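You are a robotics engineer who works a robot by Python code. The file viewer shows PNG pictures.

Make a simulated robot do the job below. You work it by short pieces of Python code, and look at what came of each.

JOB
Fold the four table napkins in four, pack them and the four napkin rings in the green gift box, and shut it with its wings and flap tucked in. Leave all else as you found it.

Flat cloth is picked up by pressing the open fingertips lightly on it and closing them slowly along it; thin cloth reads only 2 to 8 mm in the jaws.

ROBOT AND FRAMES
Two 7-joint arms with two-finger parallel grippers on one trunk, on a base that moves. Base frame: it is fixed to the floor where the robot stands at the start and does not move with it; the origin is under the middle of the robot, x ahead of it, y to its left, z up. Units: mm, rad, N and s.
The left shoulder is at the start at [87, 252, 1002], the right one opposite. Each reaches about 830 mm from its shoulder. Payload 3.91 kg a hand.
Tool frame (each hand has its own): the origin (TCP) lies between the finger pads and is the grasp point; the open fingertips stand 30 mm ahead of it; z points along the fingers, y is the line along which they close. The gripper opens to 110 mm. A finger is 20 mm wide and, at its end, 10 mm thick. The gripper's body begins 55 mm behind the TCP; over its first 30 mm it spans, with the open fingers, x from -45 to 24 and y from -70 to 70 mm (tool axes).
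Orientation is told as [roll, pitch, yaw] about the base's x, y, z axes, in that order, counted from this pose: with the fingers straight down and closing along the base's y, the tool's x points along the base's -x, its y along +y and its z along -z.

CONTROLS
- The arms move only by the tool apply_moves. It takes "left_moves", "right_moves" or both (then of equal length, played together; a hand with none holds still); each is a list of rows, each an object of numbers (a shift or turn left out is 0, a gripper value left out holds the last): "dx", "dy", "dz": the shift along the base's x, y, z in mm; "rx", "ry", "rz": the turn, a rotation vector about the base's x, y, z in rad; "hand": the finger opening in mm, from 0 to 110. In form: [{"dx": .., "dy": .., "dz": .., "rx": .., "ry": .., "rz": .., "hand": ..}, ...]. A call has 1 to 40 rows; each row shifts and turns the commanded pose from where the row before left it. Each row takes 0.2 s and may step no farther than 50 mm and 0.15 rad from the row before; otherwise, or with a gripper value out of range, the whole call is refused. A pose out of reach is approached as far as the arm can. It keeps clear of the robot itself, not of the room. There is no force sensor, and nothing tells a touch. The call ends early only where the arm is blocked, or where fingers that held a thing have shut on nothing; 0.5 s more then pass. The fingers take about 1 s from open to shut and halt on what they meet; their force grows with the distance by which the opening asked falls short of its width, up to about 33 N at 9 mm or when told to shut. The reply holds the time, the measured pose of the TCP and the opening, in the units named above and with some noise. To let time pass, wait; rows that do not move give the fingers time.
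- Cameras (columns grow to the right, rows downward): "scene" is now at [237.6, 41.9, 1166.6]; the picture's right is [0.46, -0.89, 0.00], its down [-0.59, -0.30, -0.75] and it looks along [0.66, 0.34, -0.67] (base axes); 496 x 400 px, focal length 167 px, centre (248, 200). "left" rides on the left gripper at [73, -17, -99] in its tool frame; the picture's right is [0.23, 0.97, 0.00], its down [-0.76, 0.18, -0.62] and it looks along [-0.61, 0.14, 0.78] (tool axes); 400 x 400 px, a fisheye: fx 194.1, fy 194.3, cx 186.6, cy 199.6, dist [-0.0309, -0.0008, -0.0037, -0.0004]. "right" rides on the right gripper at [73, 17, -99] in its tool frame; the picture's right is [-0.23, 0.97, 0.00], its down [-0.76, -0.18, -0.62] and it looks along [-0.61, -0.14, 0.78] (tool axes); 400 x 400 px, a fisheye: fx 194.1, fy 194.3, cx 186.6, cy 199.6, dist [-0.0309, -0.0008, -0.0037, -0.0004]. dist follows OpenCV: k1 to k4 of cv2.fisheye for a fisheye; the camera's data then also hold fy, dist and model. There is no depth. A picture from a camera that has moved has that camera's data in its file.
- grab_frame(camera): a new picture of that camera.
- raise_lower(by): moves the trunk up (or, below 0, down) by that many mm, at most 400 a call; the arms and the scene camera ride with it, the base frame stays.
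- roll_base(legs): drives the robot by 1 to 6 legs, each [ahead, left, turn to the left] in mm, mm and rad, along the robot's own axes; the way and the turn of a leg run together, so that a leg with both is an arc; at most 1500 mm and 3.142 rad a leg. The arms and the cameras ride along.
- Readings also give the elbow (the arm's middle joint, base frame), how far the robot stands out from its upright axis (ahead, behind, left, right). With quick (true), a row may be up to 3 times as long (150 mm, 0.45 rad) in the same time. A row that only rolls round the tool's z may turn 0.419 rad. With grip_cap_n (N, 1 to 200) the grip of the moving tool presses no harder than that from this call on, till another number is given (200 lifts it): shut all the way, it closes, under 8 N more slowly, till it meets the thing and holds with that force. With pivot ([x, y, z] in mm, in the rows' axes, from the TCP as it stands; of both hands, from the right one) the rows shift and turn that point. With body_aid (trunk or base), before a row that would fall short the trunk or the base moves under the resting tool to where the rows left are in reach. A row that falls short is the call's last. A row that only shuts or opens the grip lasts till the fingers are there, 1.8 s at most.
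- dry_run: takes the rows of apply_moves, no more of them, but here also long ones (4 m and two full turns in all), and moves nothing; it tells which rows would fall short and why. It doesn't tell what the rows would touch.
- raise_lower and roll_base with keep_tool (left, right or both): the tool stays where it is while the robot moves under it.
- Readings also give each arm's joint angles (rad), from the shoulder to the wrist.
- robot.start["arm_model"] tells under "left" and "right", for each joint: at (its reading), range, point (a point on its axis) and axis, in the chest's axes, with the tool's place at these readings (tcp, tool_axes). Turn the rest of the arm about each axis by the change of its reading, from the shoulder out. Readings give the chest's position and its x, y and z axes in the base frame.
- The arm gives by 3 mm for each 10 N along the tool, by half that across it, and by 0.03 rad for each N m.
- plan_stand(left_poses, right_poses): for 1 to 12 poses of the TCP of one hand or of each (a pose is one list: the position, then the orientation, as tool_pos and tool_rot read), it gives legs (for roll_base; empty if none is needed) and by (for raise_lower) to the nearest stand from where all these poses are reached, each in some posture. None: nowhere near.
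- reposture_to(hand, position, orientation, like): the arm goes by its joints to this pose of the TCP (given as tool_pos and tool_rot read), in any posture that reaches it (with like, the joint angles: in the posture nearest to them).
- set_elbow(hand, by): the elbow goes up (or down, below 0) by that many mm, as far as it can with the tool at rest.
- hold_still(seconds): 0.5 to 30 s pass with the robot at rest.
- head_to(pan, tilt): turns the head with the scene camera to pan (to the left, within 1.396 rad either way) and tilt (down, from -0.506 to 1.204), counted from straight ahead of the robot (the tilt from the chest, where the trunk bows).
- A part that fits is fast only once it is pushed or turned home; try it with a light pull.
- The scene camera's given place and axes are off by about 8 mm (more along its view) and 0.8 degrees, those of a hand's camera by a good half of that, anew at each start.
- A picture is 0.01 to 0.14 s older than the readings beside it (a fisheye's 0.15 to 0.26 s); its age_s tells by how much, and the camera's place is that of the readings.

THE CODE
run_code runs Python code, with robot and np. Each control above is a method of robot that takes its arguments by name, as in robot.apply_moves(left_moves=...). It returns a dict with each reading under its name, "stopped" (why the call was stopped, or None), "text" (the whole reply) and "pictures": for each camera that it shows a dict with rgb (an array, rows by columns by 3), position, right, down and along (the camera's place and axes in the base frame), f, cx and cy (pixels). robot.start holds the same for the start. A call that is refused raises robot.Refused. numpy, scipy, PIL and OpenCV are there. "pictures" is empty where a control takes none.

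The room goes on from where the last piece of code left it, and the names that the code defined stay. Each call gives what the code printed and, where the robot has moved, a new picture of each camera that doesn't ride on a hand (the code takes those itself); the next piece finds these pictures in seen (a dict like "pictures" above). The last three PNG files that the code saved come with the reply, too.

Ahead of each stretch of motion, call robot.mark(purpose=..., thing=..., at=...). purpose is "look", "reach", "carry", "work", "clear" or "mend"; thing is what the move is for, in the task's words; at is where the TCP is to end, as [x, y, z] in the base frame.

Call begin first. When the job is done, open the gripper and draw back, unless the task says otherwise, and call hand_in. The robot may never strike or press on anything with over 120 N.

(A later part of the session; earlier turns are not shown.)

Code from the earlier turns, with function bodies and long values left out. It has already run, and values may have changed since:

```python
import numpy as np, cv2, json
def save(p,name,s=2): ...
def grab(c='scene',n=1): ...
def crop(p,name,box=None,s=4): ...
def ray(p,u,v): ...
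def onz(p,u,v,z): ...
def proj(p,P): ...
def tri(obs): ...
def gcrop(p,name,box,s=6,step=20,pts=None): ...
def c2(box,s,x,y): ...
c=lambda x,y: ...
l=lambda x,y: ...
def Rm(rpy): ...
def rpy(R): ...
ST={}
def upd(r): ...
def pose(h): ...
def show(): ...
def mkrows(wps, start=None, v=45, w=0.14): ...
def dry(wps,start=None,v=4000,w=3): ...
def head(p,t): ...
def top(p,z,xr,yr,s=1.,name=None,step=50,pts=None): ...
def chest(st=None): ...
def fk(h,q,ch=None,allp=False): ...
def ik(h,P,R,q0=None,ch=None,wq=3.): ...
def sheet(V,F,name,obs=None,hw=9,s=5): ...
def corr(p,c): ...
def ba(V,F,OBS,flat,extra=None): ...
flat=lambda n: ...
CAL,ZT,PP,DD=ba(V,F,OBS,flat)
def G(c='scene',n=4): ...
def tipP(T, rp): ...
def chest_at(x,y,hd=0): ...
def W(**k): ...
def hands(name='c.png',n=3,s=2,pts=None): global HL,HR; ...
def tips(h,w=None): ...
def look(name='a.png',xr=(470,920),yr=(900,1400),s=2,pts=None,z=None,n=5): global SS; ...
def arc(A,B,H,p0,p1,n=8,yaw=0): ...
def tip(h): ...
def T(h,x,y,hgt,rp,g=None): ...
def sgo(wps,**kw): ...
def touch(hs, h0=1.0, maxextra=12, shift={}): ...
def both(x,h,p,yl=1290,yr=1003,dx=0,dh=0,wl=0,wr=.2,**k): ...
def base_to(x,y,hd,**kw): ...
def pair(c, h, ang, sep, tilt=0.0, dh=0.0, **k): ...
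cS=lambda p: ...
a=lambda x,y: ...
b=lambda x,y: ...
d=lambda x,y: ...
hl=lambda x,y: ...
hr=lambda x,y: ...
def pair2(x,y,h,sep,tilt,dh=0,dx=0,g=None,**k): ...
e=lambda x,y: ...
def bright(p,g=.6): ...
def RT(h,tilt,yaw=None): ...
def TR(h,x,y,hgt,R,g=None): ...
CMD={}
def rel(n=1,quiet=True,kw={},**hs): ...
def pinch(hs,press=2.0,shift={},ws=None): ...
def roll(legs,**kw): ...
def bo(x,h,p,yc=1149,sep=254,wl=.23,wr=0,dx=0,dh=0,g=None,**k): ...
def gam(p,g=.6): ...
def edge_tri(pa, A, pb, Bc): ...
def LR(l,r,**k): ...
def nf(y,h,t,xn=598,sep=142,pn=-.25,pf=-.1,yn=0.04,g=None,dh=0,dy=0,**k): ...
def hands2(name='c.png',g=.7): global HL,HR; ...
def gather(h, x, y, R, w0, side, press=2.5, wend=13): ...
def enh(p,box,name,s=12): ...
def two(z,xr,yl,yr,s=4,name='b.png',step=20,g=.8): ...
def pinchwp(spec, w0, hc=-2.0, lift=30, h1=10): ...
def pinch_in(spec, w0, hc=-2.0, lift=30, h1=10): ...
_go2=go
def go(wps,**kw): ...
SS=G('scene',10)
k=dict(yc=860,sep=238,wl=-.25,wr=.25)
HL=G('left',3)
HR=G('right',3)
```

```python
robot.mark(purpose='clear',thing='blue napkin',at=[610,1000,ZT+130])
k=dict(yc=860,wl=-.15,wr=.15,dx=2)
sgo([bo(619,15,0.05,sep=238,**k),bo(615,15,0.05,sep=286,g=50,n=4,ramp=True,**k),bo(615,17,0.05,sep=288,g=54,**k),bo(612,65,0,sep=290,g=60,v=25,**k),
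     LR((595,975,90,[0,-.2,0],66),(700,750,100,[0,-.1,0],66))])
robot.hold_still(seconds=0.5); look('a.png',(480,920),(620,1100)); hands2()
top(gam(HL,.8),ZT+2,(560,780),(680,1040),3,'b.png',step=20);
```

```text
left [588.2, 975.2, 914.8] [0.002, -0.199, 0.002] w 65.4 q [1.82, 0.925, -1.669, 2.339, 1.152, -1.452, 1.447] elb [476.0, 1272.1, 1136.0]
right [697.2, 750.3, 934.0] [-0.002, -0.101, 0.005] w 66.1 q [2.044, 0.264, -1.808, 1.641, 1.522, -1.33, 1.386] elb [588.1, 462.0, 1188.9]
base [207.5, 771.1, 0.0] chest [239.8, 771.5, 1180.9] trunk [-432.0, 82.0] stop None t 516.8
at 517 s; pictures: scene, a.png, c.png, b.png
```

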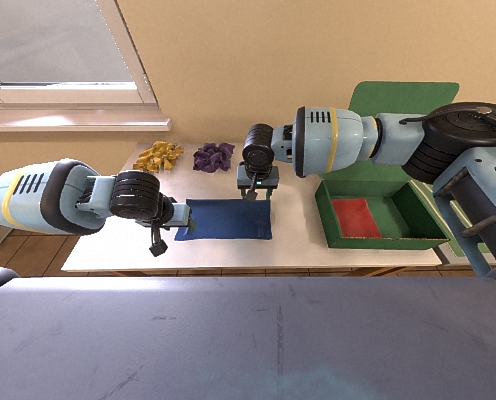

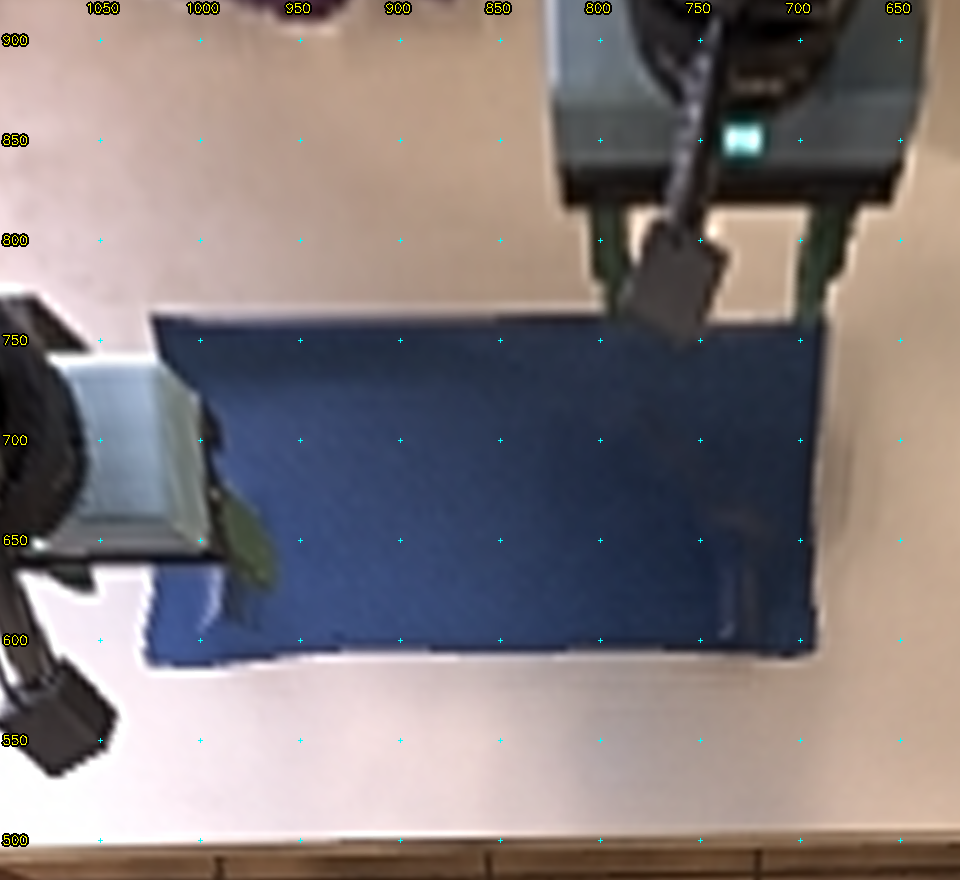

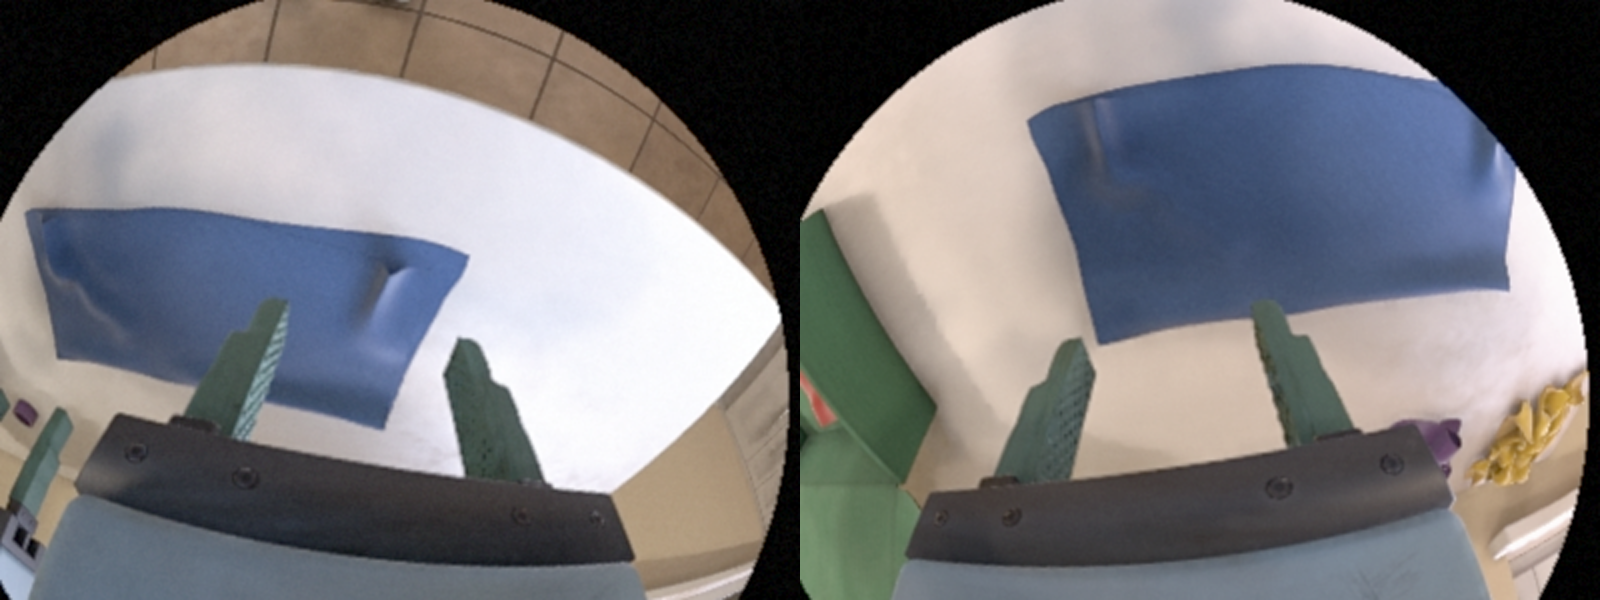

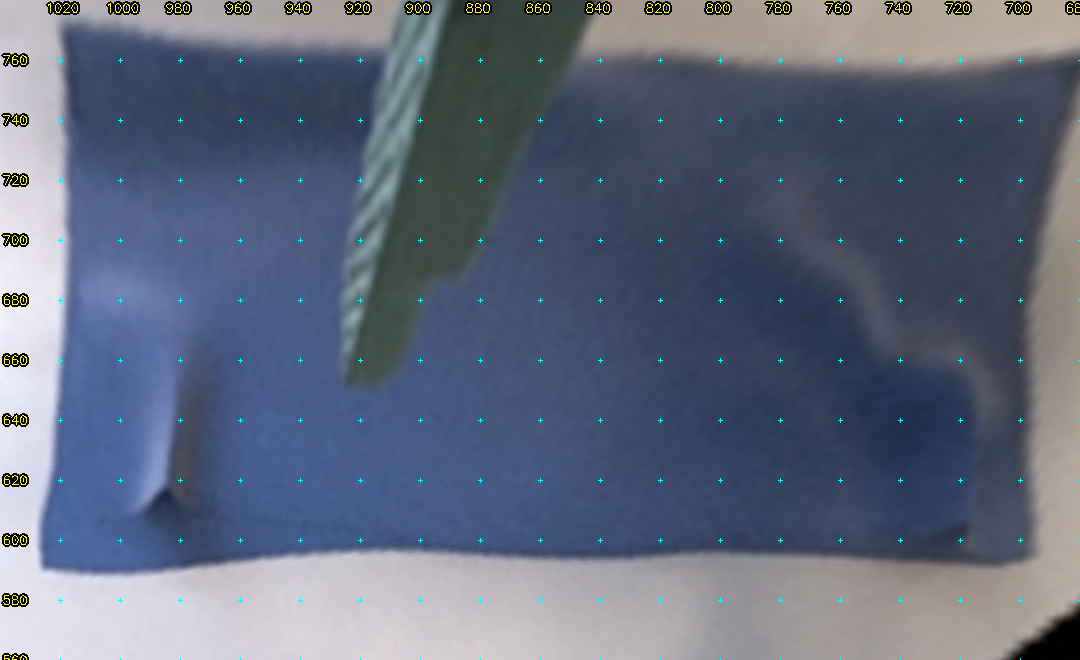

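```python
robot.mark(purpose='reach',thing='midline of the blue napkin',at=[597,858,ZT+45])
sgo([LR((595,905,65,[0,-.23,0],66),(735,830,75,[0,-.1,0],66)),LR((603,858,16,[0,-.25,0.0],66),(744,856,35,[0,-.1,0],66))])
robot.hold_still(seconds=0.5); HL=G('left',6); HR=G('right',3)
top(HL,ZT+2,(560,660),(780,940),6,'b.png',step=10); hands2(); print(tip('left'),tip('right'),HL['position'])
```

```text
left [594.0, 858.4, 839.5] [-0.002, -0.253, 0.003] w 65.4 q [1.681, 0.513, -1.763, 2.124, 0.92, -1.452, 1.695] elb [546.1, 1162.0, 1079.1]
right [740.1, 856.1, 868.7] [0.0, -0.103, 0.007] w 66.1 q [1.888, -0.126, -1.838, 1.059, 1.522, -1.269, 1.215] elb [584.0, 591.0, 1136.0]
base [207.5, 771.2, 0.0] chest [239.5, 771.1, 1180.0] trunk [-432.0, 82.0] stop None t 518.9
[601.50941855 858.36252809 810.45508256] [743.18446369 856.1215916  838.85899436] [498.55890869 840.45394442 920.65941553]
at 519 s; pictures: scene, b.png, c.png
```

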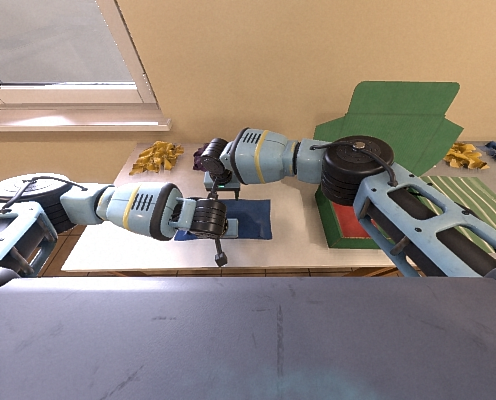

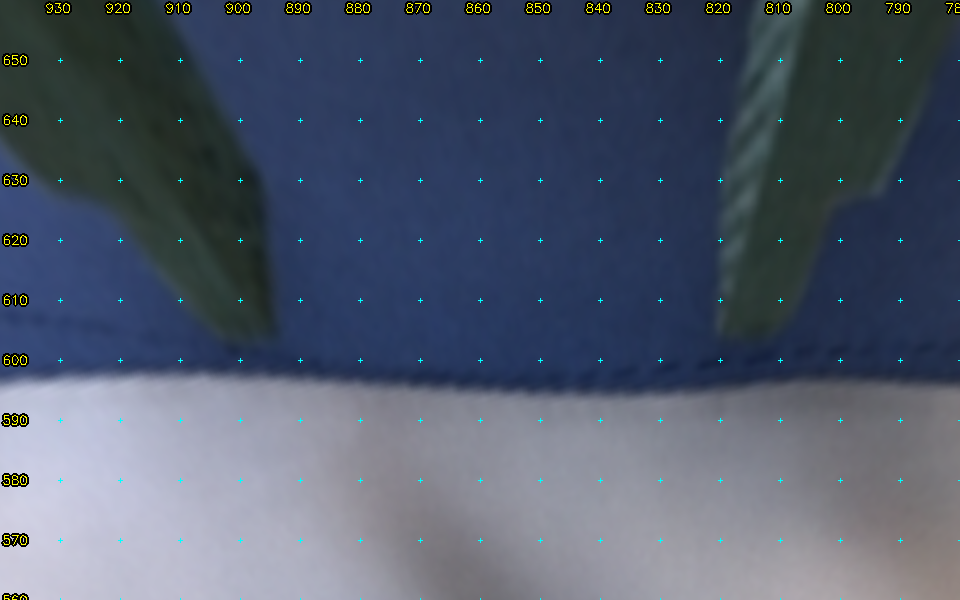

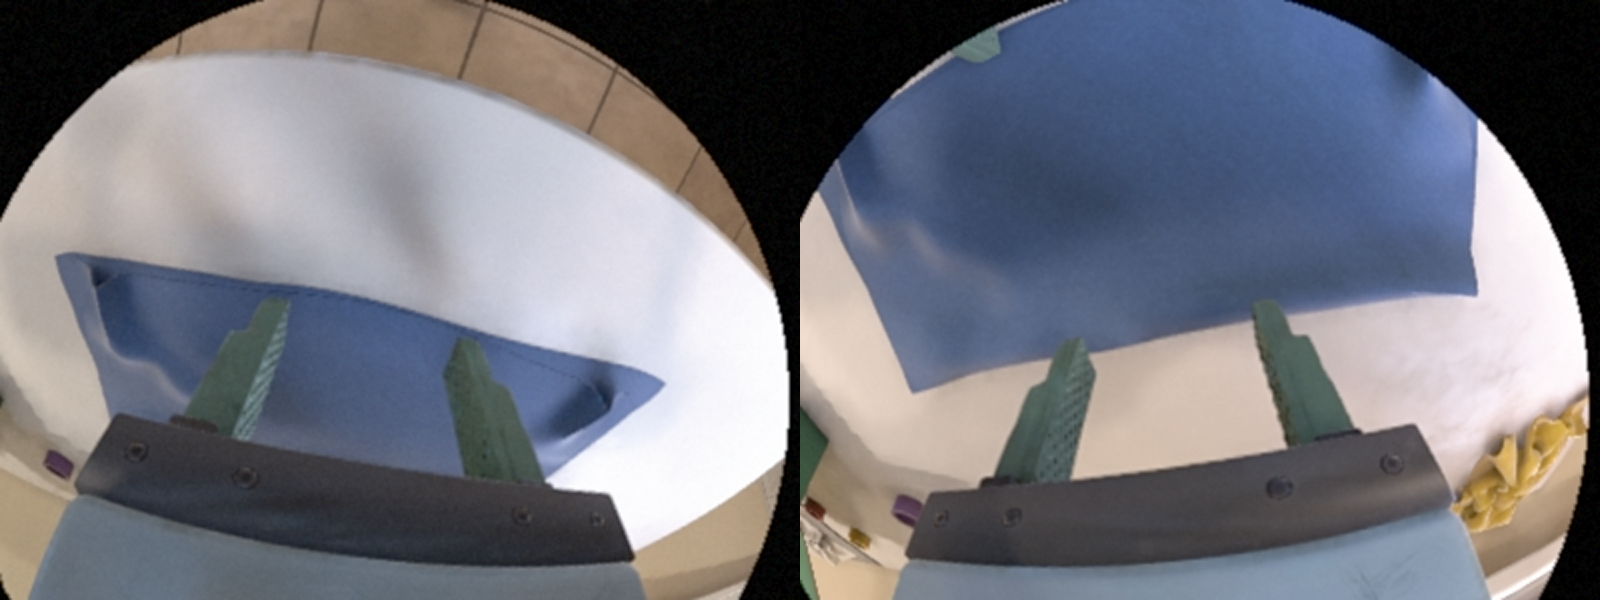

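```python
sgo(pinchwp({'left':(604.3,858,Rm([0,-.4,-.02]),3.2),'right':(745,856,Rm([0,-.1,0]),1.5)},74,-2.5,lift=25))
robot.hold_still(seconds=0.5); hands2(); gcrop(gam(HL,.7),'b.png',(120,110,270,200),7,step=10)
```

```text
left [592.3, 859.0, 851.0] [0.002, -0.405, -0.016] w 4.2 q [1.688, 0.513, -1.801, 2.215, 0.745, -1.513, 1.78] elb [546.1, 1161.9, 1080.0]
right [741.4, 855.6, 860.4] [-0.001, -0.099, 0.007] w 11.0 q [1.878, -0.133, -1.852, 1.04, 1.527, -1.255, 1.206] elb [582.9, 592.9, 1133.0]
base [207.5, 771.2, 0.0] chest [239.8, 771.1, 1180.0] trunk [-432.0, 82.0] stop None t 531.0
at 531 s; pictures: scene, c.png, b.png
```

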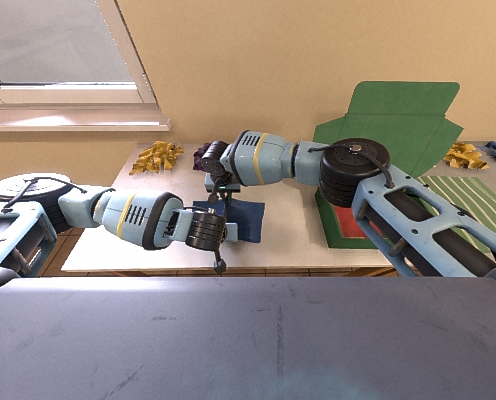

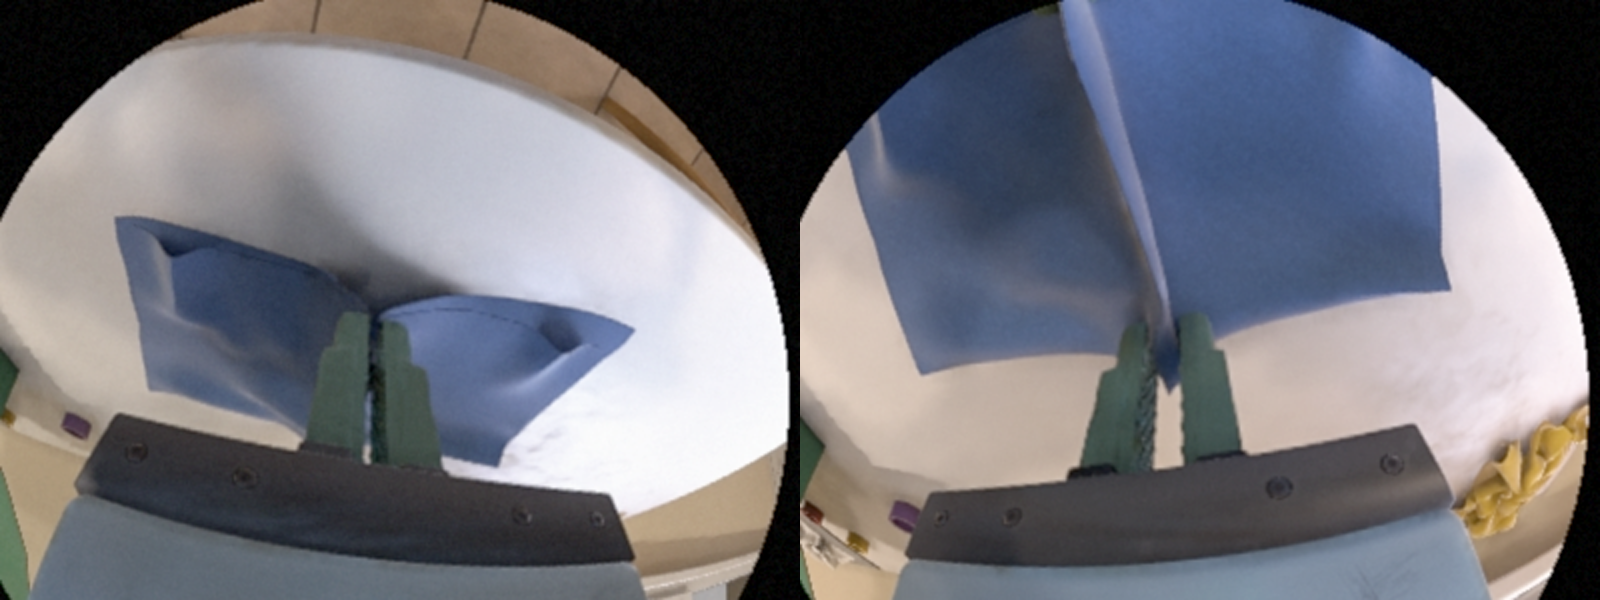

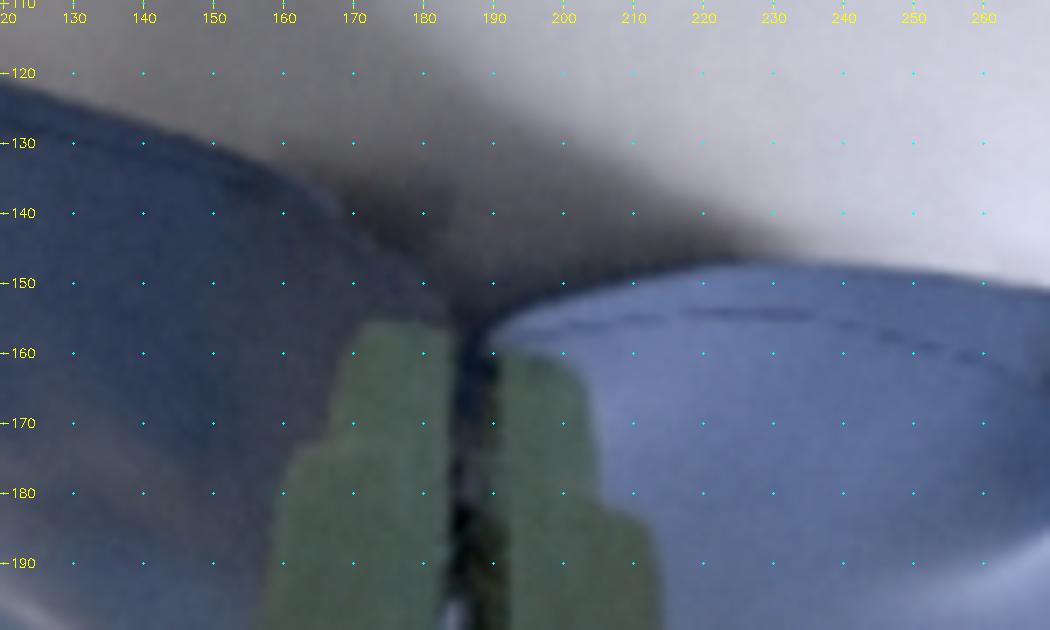

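```python
robot.mark(purpose='work',thing='blue napkin, second fold',at=[598,858,ZT+190])
sgo([LR((602,858,70,[0,-.33,0],0),(744,856,70,[0,-.1,0],0),v=20),LR((599,858,160,[0,-.25,0],0),(741,856,160,[0,-.1,0],0),v=30)])
robot.hold_still(seconds=0.5); hands2()
```

```text
left [590.5, 858.2, 984.2] [0.004, -0.25, 0.003] w 4.2 q [1.906, 0.525, -1.513, 2.25, 1.292, -1.665, 1.703] elb [558.9, 1164.9, 1151.9]
right [737.2, 855.8, 993.3] [-0.001, -0.099, 0.009] w 11.0 q [2.089, -0.082, -1.71, 1.155, 1.641, -1.449, 1.229] elb [587.1, 578.1, 1205.0]
base [207.5, 771.1, 0.0] chest [239.9, 771.1, 1179.5] trunk [-432.0, 82.0] stop None t 533.3
at 535 s; pictures: scene, c.png
```

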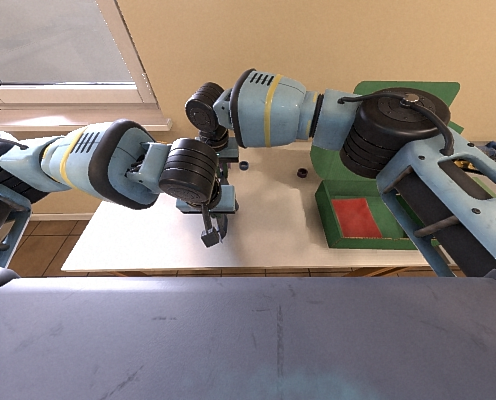

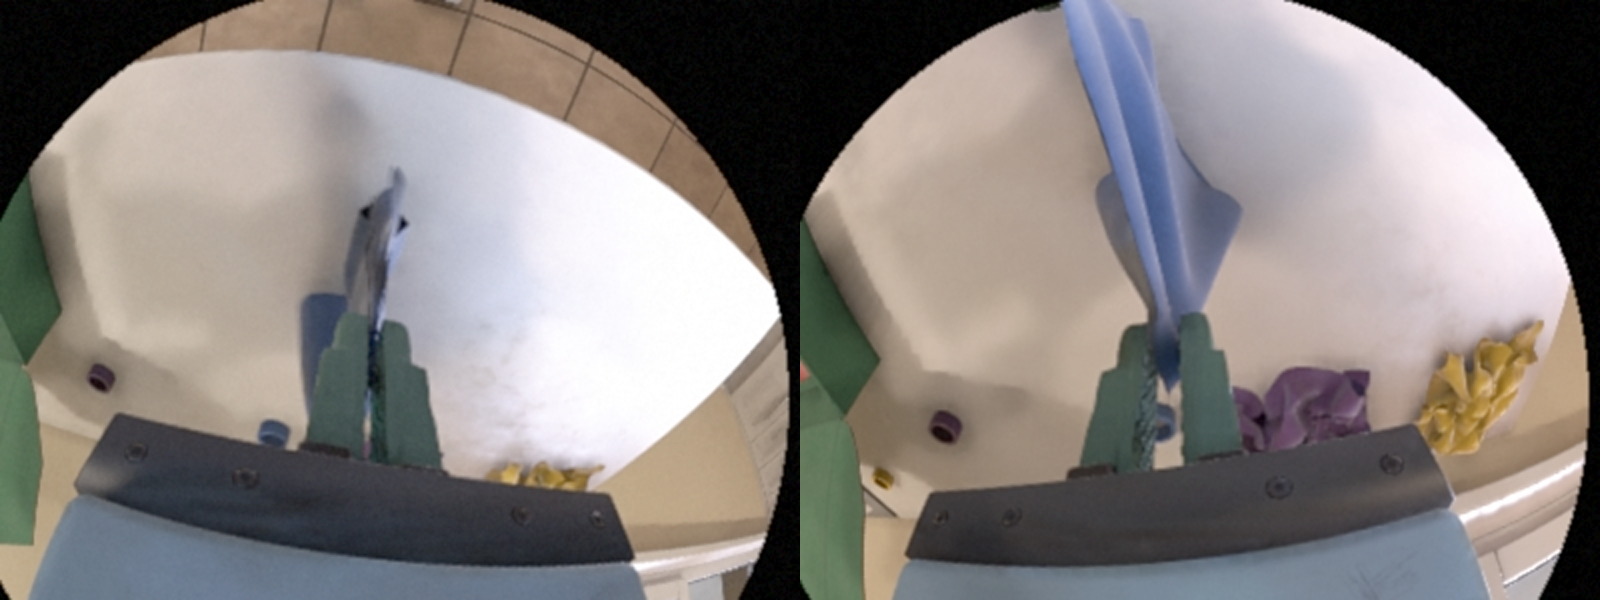

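```python
robot.mark(purpose='carry',thing='blue napkin into the gift box',at=[592,315,ZT+92])
base_to(206,368,0)
print(tip('left'),tip('right'))
robot.hold_still(seconds=0.5); hands2(); SS=G('scene',3); top(SS,ZT+90,(480,950),(120,700),1.4,'a.png');
```

```text
left [591.4, 447.9, 984.4] [0.006, -0.25, 0.003] w 4.2 q [1.906, 0.524, -1.513, 2.248, 1.292, -1.665, 1.702] elb [558.9, 756.0, 1152.9]
right [737.5, 446.1, 993.3] [0.0, -0.099, 0.009] w 11.0 q [2.089, -0.082, -1.71, 1.155, 1.641, -1.447, 1.229] elb [587.1, 168.0, 1205.0]
base [202.5, 360.7, 0.005] chest [240.4, 360.9, 1179.5] trunk [-432.0, 82.0] stop None t 538.9
[598.82141179 448.10226403 955.33315056] [740.46503079 446.126686   963.44689496]
at 540 s; pictures: scene, c.png, a.png
```

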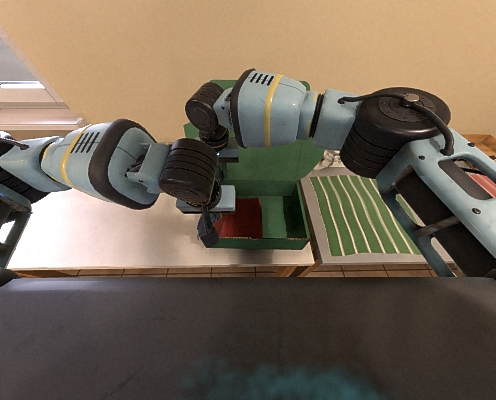

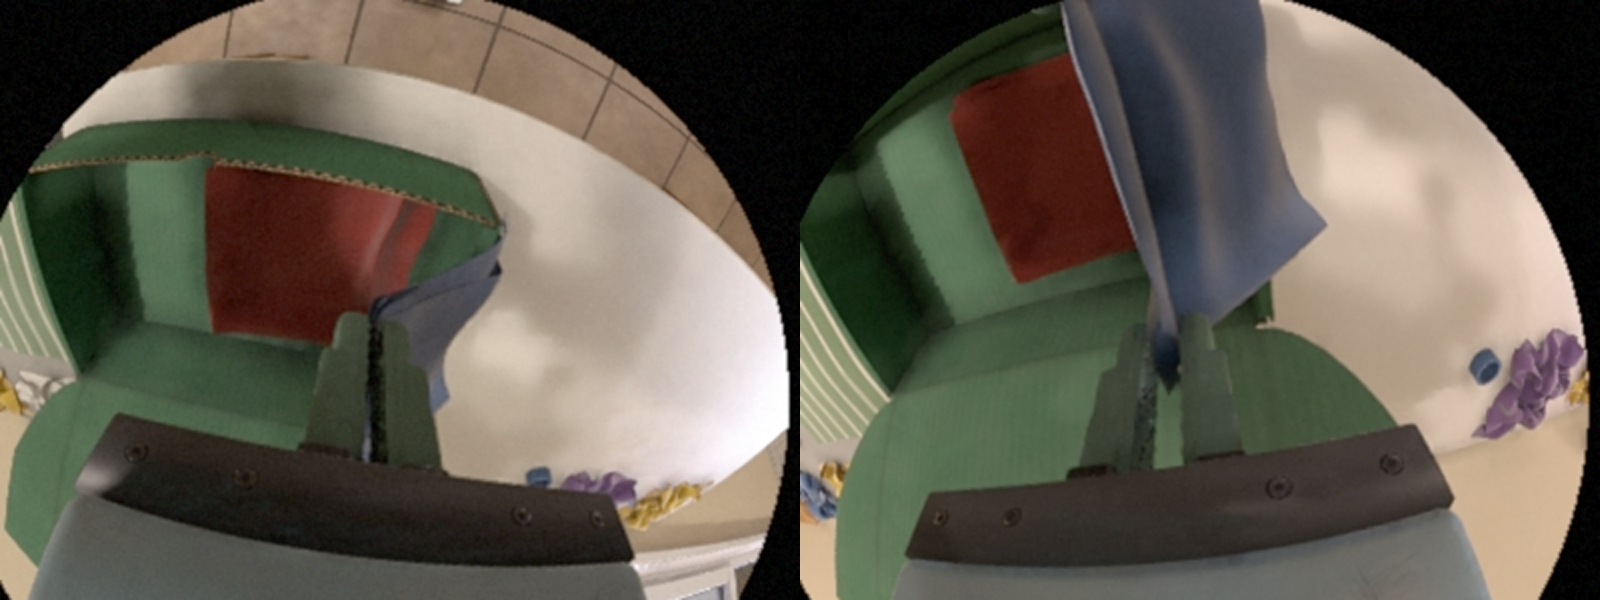

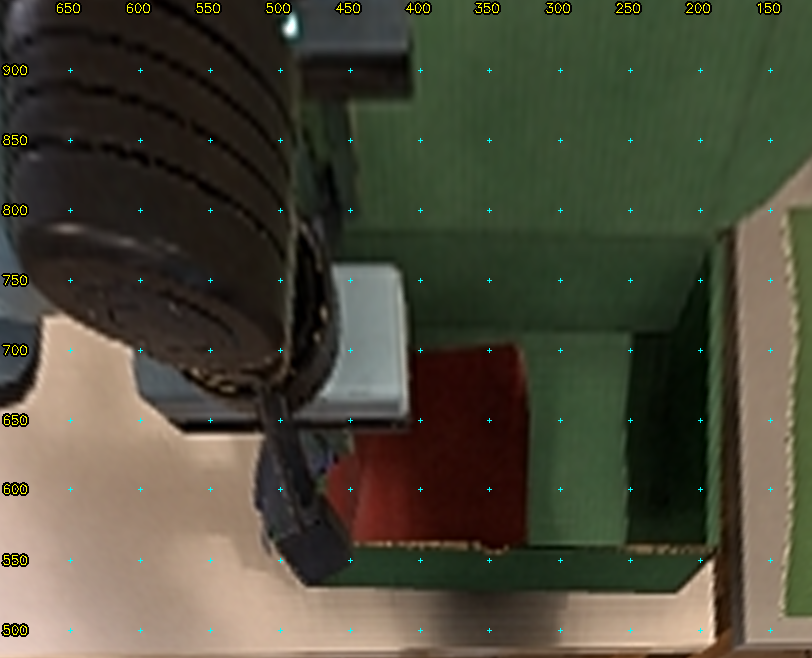

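```python
k=dict(xn=605,sep=140,pn=-.38,yn=0,dy=-2)
sgo([nf(422,128,.25,v=25,**k),nf(378,95,.33,v=25,**k),nf(325,66,.33,v=20,dh=6,**k)])
robot.hold_still(seconds=0.5); hands2()
```

```text
left [593.4, 317.3, 887.4] [0.352, -0.365, -0.129] w 4.2 q [1.89, -0.108, -1.861, 1.747, 1.162, -1.73, 1.829] elb [583.2, 551.0, 1137.1]
right [741.9, 314.3, 903.9] [0.333, -0.098, -0.033] w 11.0 q [1.874, 0.461, -1.703, 1.585, 1.525, -1.052, 1.143] elb [569.9, -10.0, 1138.0]
base [202.4, 361.0, 0.005] chest [239.8, 361.9, 1180.7] trunk [-432.0, 82.0] stop None t 541.8
at 542 s; pictures: scene, c.png
```

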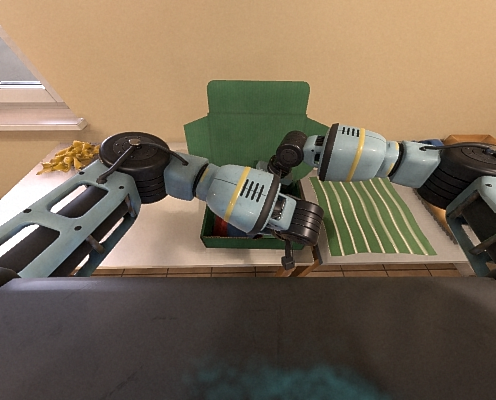

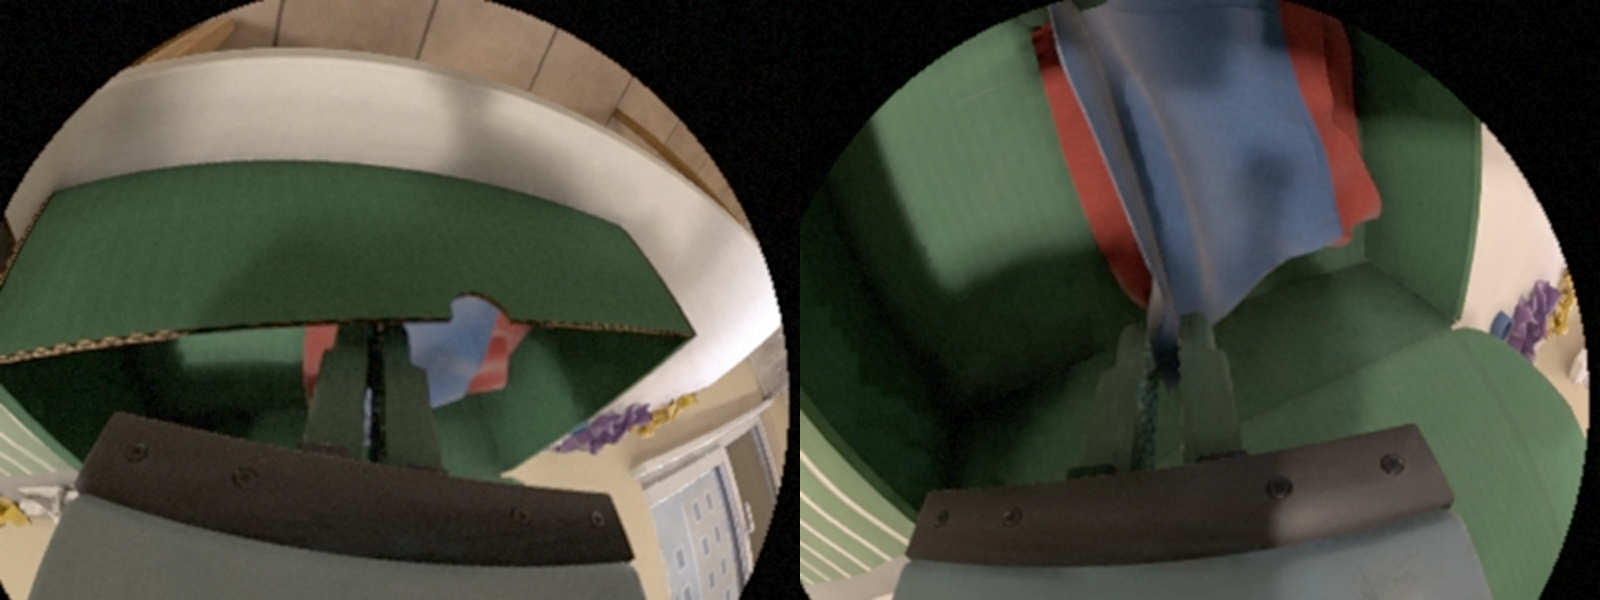

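```python
robot.mark(purpose='clear',thing='blue napkin',at=[590,440,ZT+260])
k['dh']=6
sgo([nf(318,57,.33,**k),nf(317,57,.33,g=32,n=3,**k),nf(294,74,.33,g=38,v=20,**k),nf(284,120,.25,g=42,v=30,**k),LR((580,450,230,[0,-.15,0],50),(690,270,230,[0,-.1,0],50))])
robot.hold_still(seconds=0.5)
hands2(); top(gam(HR,.7),ZT+25,(540,800),(170,520),3,'b.png',step=20);
```

```text
left [574.7, 451.6, 1053.9] [0.0, -0.148, 0.002] w 50.2 q [2.037, 0.524, -1.398, 2.218, 1.592, -1.719, 1.688] elb [558.1, 755.9, 1196.9]
right [686.8, 272.3, 1064.4] [-0.002, -0.103, -0.003] w 50.2 q [2.244, 0.482, -1.667, 1.796, 1.712, -1.524, 1.311] elb [558.1, -16.0, 1252.9]
base [202.5, 361.0, 0.005] chest [239.7, 361.9, 1180.7] trunk [-432.0, 82.0] stop None t 546.4
at 547 s; pictures: scene, c.png, b.png
```

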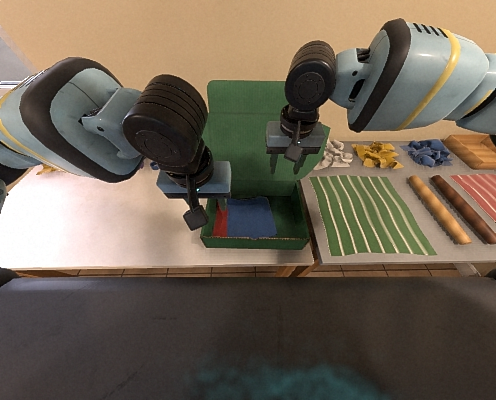

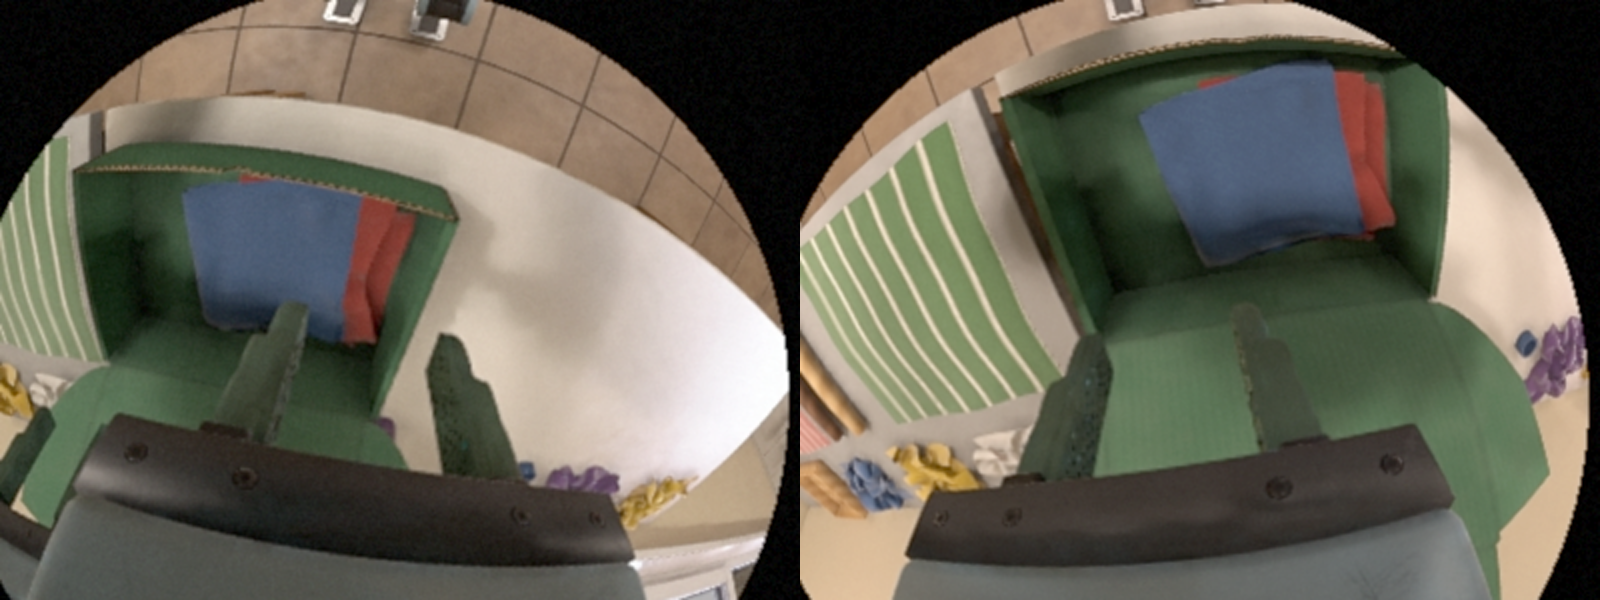

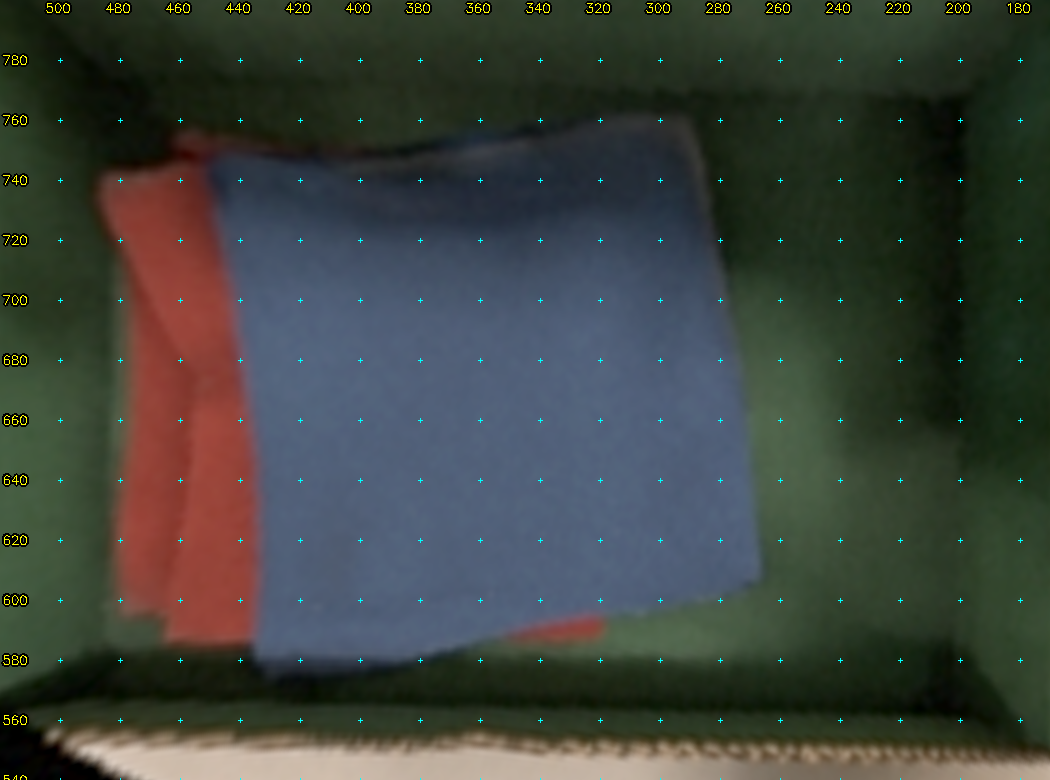

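```python
print(ST['text'][-900:])
print(robot.plan_stand(left_poses=[[930,1020,830,0,-.2,0]],right_poses=[[940,860,830,0,-.2,0]]))
```

```text
time_s: 546.4
left_tool_pos: [574.7, 451.6, 1053.9]
left_tool_rot: [0.0, -0.148, 0.002]
left_grip_width: 50.2
left_joint angles: [2.037, 0.524, -1.398, 2.218, 1.592, -1.719, 1.688]
left_elbow: [558.1, 755.9, 1196.9]
right_tool_pos: [686.8, 272.3, 1064.4]
right_tool_rot: [-0.002, -0.103, -0.003]
right_grip_width: 50.2
right_joint angles: [2.244, 0.482, -1.667, 1.796, 1.712, -1.524, 1.311]
right_elbow: [558.1, -16.0, 1252.9]
left joints allow a turn about the tool's z of: [4.538, -1.222]
right joints allow a turn about the tool's z of: [1.745, -4.189]
trunk travel left (down, up): [-432.0, 82.0]
robot x, y, heading: [202.5, 361.0, 0.005]
stands out: [520.0, 280.0, 460.0, 440.0]
chest position: [239.7, 361.9, 1180.7]
chest axes: [[0.9201, 0.0046, -0.3916], [-0.005, 1.0, 0.0], [0.3916, 0.0019, 0.9201]]
head pan, tilt: [0.002, 0.948]
{'stopped': None, 'text': 'legs: [[225.0, 450.0, 0.0]]\nby: -100.0', 'legs': [[225.0, 450.0, 0.0]], 'by': -100.0, 'pictures': {}}
at 547 s; pictures: scene
```

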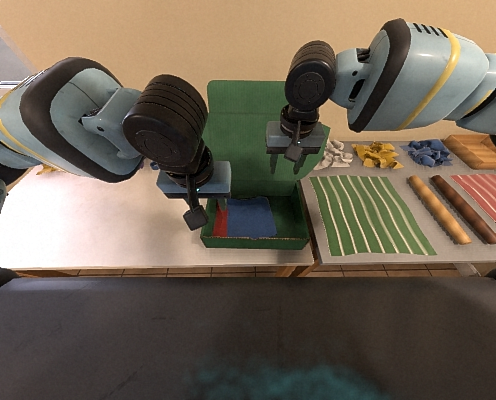

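```python
robot.mark(purpose='reach',thing='purple napkin',at=[900,1020,ZT+170])
base_to(290,945,0)
sgo([LR((890,1060,150,[0,-.2,0],56),(890,830,150,[0,-.2,0],56))])
robot.hold_still(seconds=0.5)
HL=G('left',6); HR=G('right',6); SS=G('scene',6)
top(gam(HL,.6),ZT+15,(860,1150),(790,1090),3.3,'a.png',step=20); top(gam(HR,.6),ZT+15,(860,1150),(790,1090),3.3,'b.png',step=20); hands2()
```

```text
left [662.4, 1016.5, 1054.1] [0.0, -0.148, 0.002] w 50.2 q [2.037, 0.525, -1.398, 2.22, 1.592, -1.719, 1.688] elb [645.9, 1321.8, 1197.1]
right [774.9, 837.1, 1064.0] [-0.002, -0.103, -0.003] w 50.2 q [2.244, 0.482, -1.667, 1.796, 1.712, -1.524, 1.311] elb [646.0, 549.2, 1253.1]
base [293.4, 924.9, 0.004] chest [327.7, 926.6, 1180.7] trunk [-433.0, 81.0] stop None t 552.5
left [883.9, 1059.4, 974.6] [0.004, -0.199, 0.002] w 56.2 q [1.897, 0.457, -1.497, 1.464, 1.332, -1.499, 1.005] elb [655.2, 1301.0, 1153.1]
right [884.5, 829.2, 983.4] [-0.002, -0.201, 0.002] w 56.2 q [2.084, 0.379, -1.754, 1.429, 1.515, -1.349, 1.07] elb [667.0, 581.1, 1203.8]
base [293.4, 925.1, 0.004] chest [327.5, 927.0, 1181.4] trunk [-433.0, 81.0] stop None t 554.8
at 555 s; pictures: scene, a.png, b.png, c.png
```

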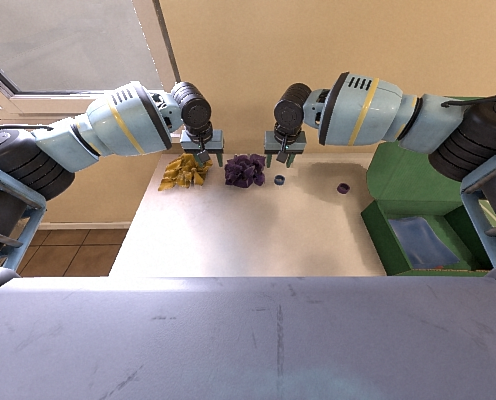

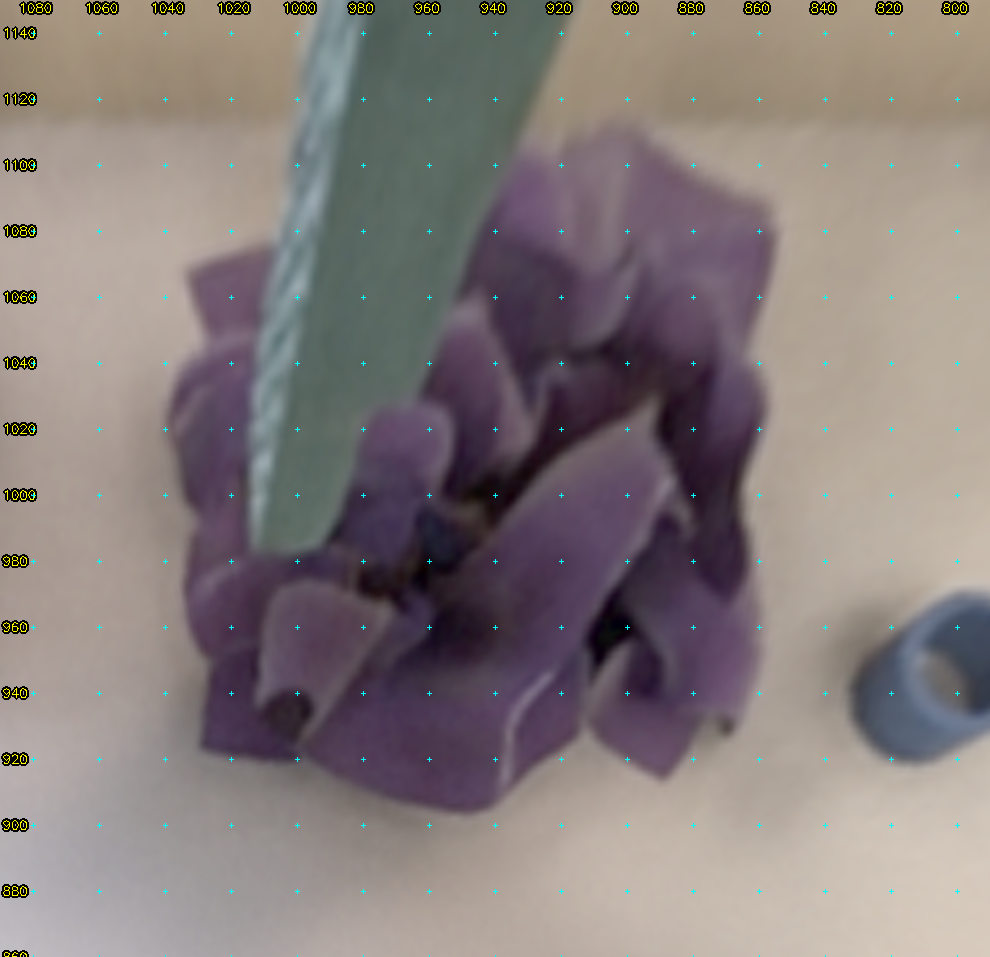

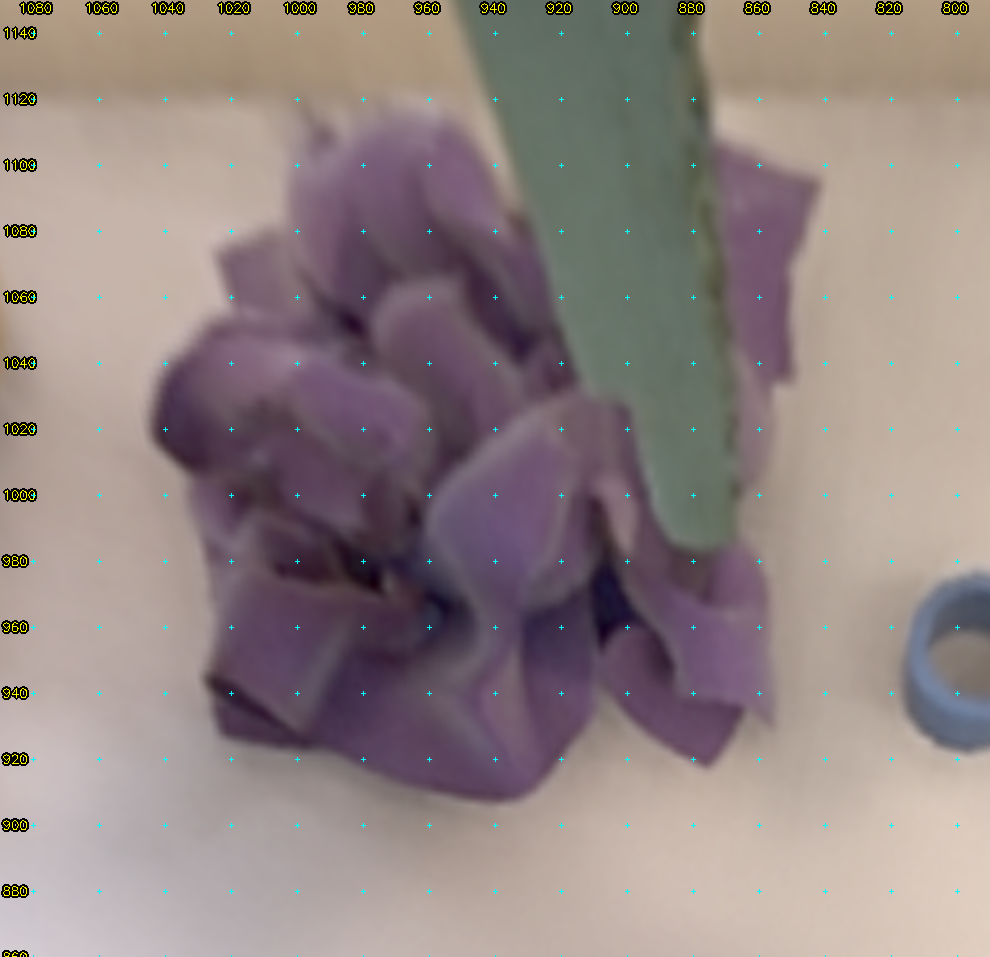

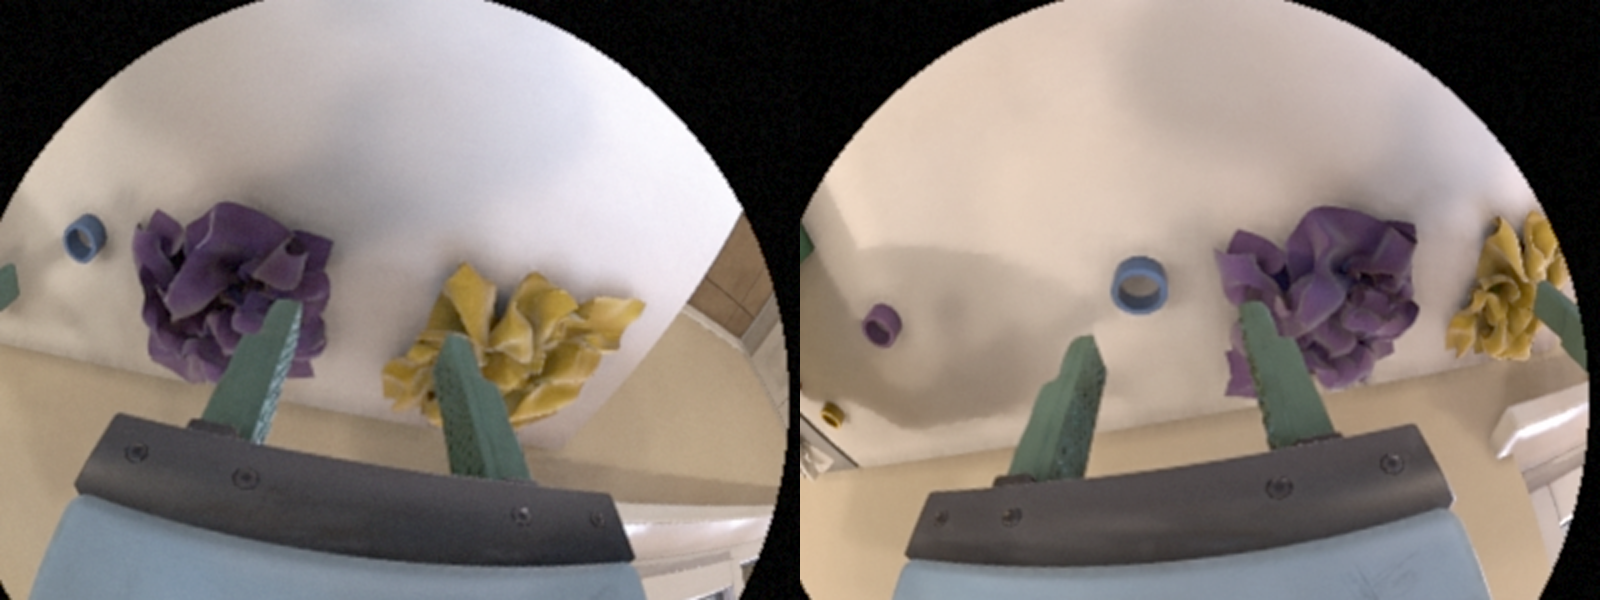

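```python
gcrop(gam(HL,.6),'a.png',(55,90,180,150),9,step=10); gcrop(gam(HR,.6),'b.png',(195,90,320,150),9,step=10)
for (a,b) in [((924,1029),(926,1022.5)),((914.5,888),(917.5,875.5))]:
    ua=proj(HL,np.array([[*a,ZT+15]])).ravel(); ub=proj(HR,np.array([[*b,ZT+15]])).ravel(); print(ua,ub,tri([(HL,*ua),(HR,*ub)]))
```

```text
[165.98633469 120.8606636 ] [306.58127763 111.25478021] (array([ 929.83228319, 1028.55025194,  800.96527035]), [array([-0.1,  0.6]), array([-0.1, -0.5])])
[ 77.93301448 104.6319666 ] [218.71258287 114.53753706] (array([924.27673341, 877.29321668, 793.24446632]), [array([-0.1,  0.8]), array([-0.2, -0.9])])
at 555 s; pictures: a.png, b.png
```

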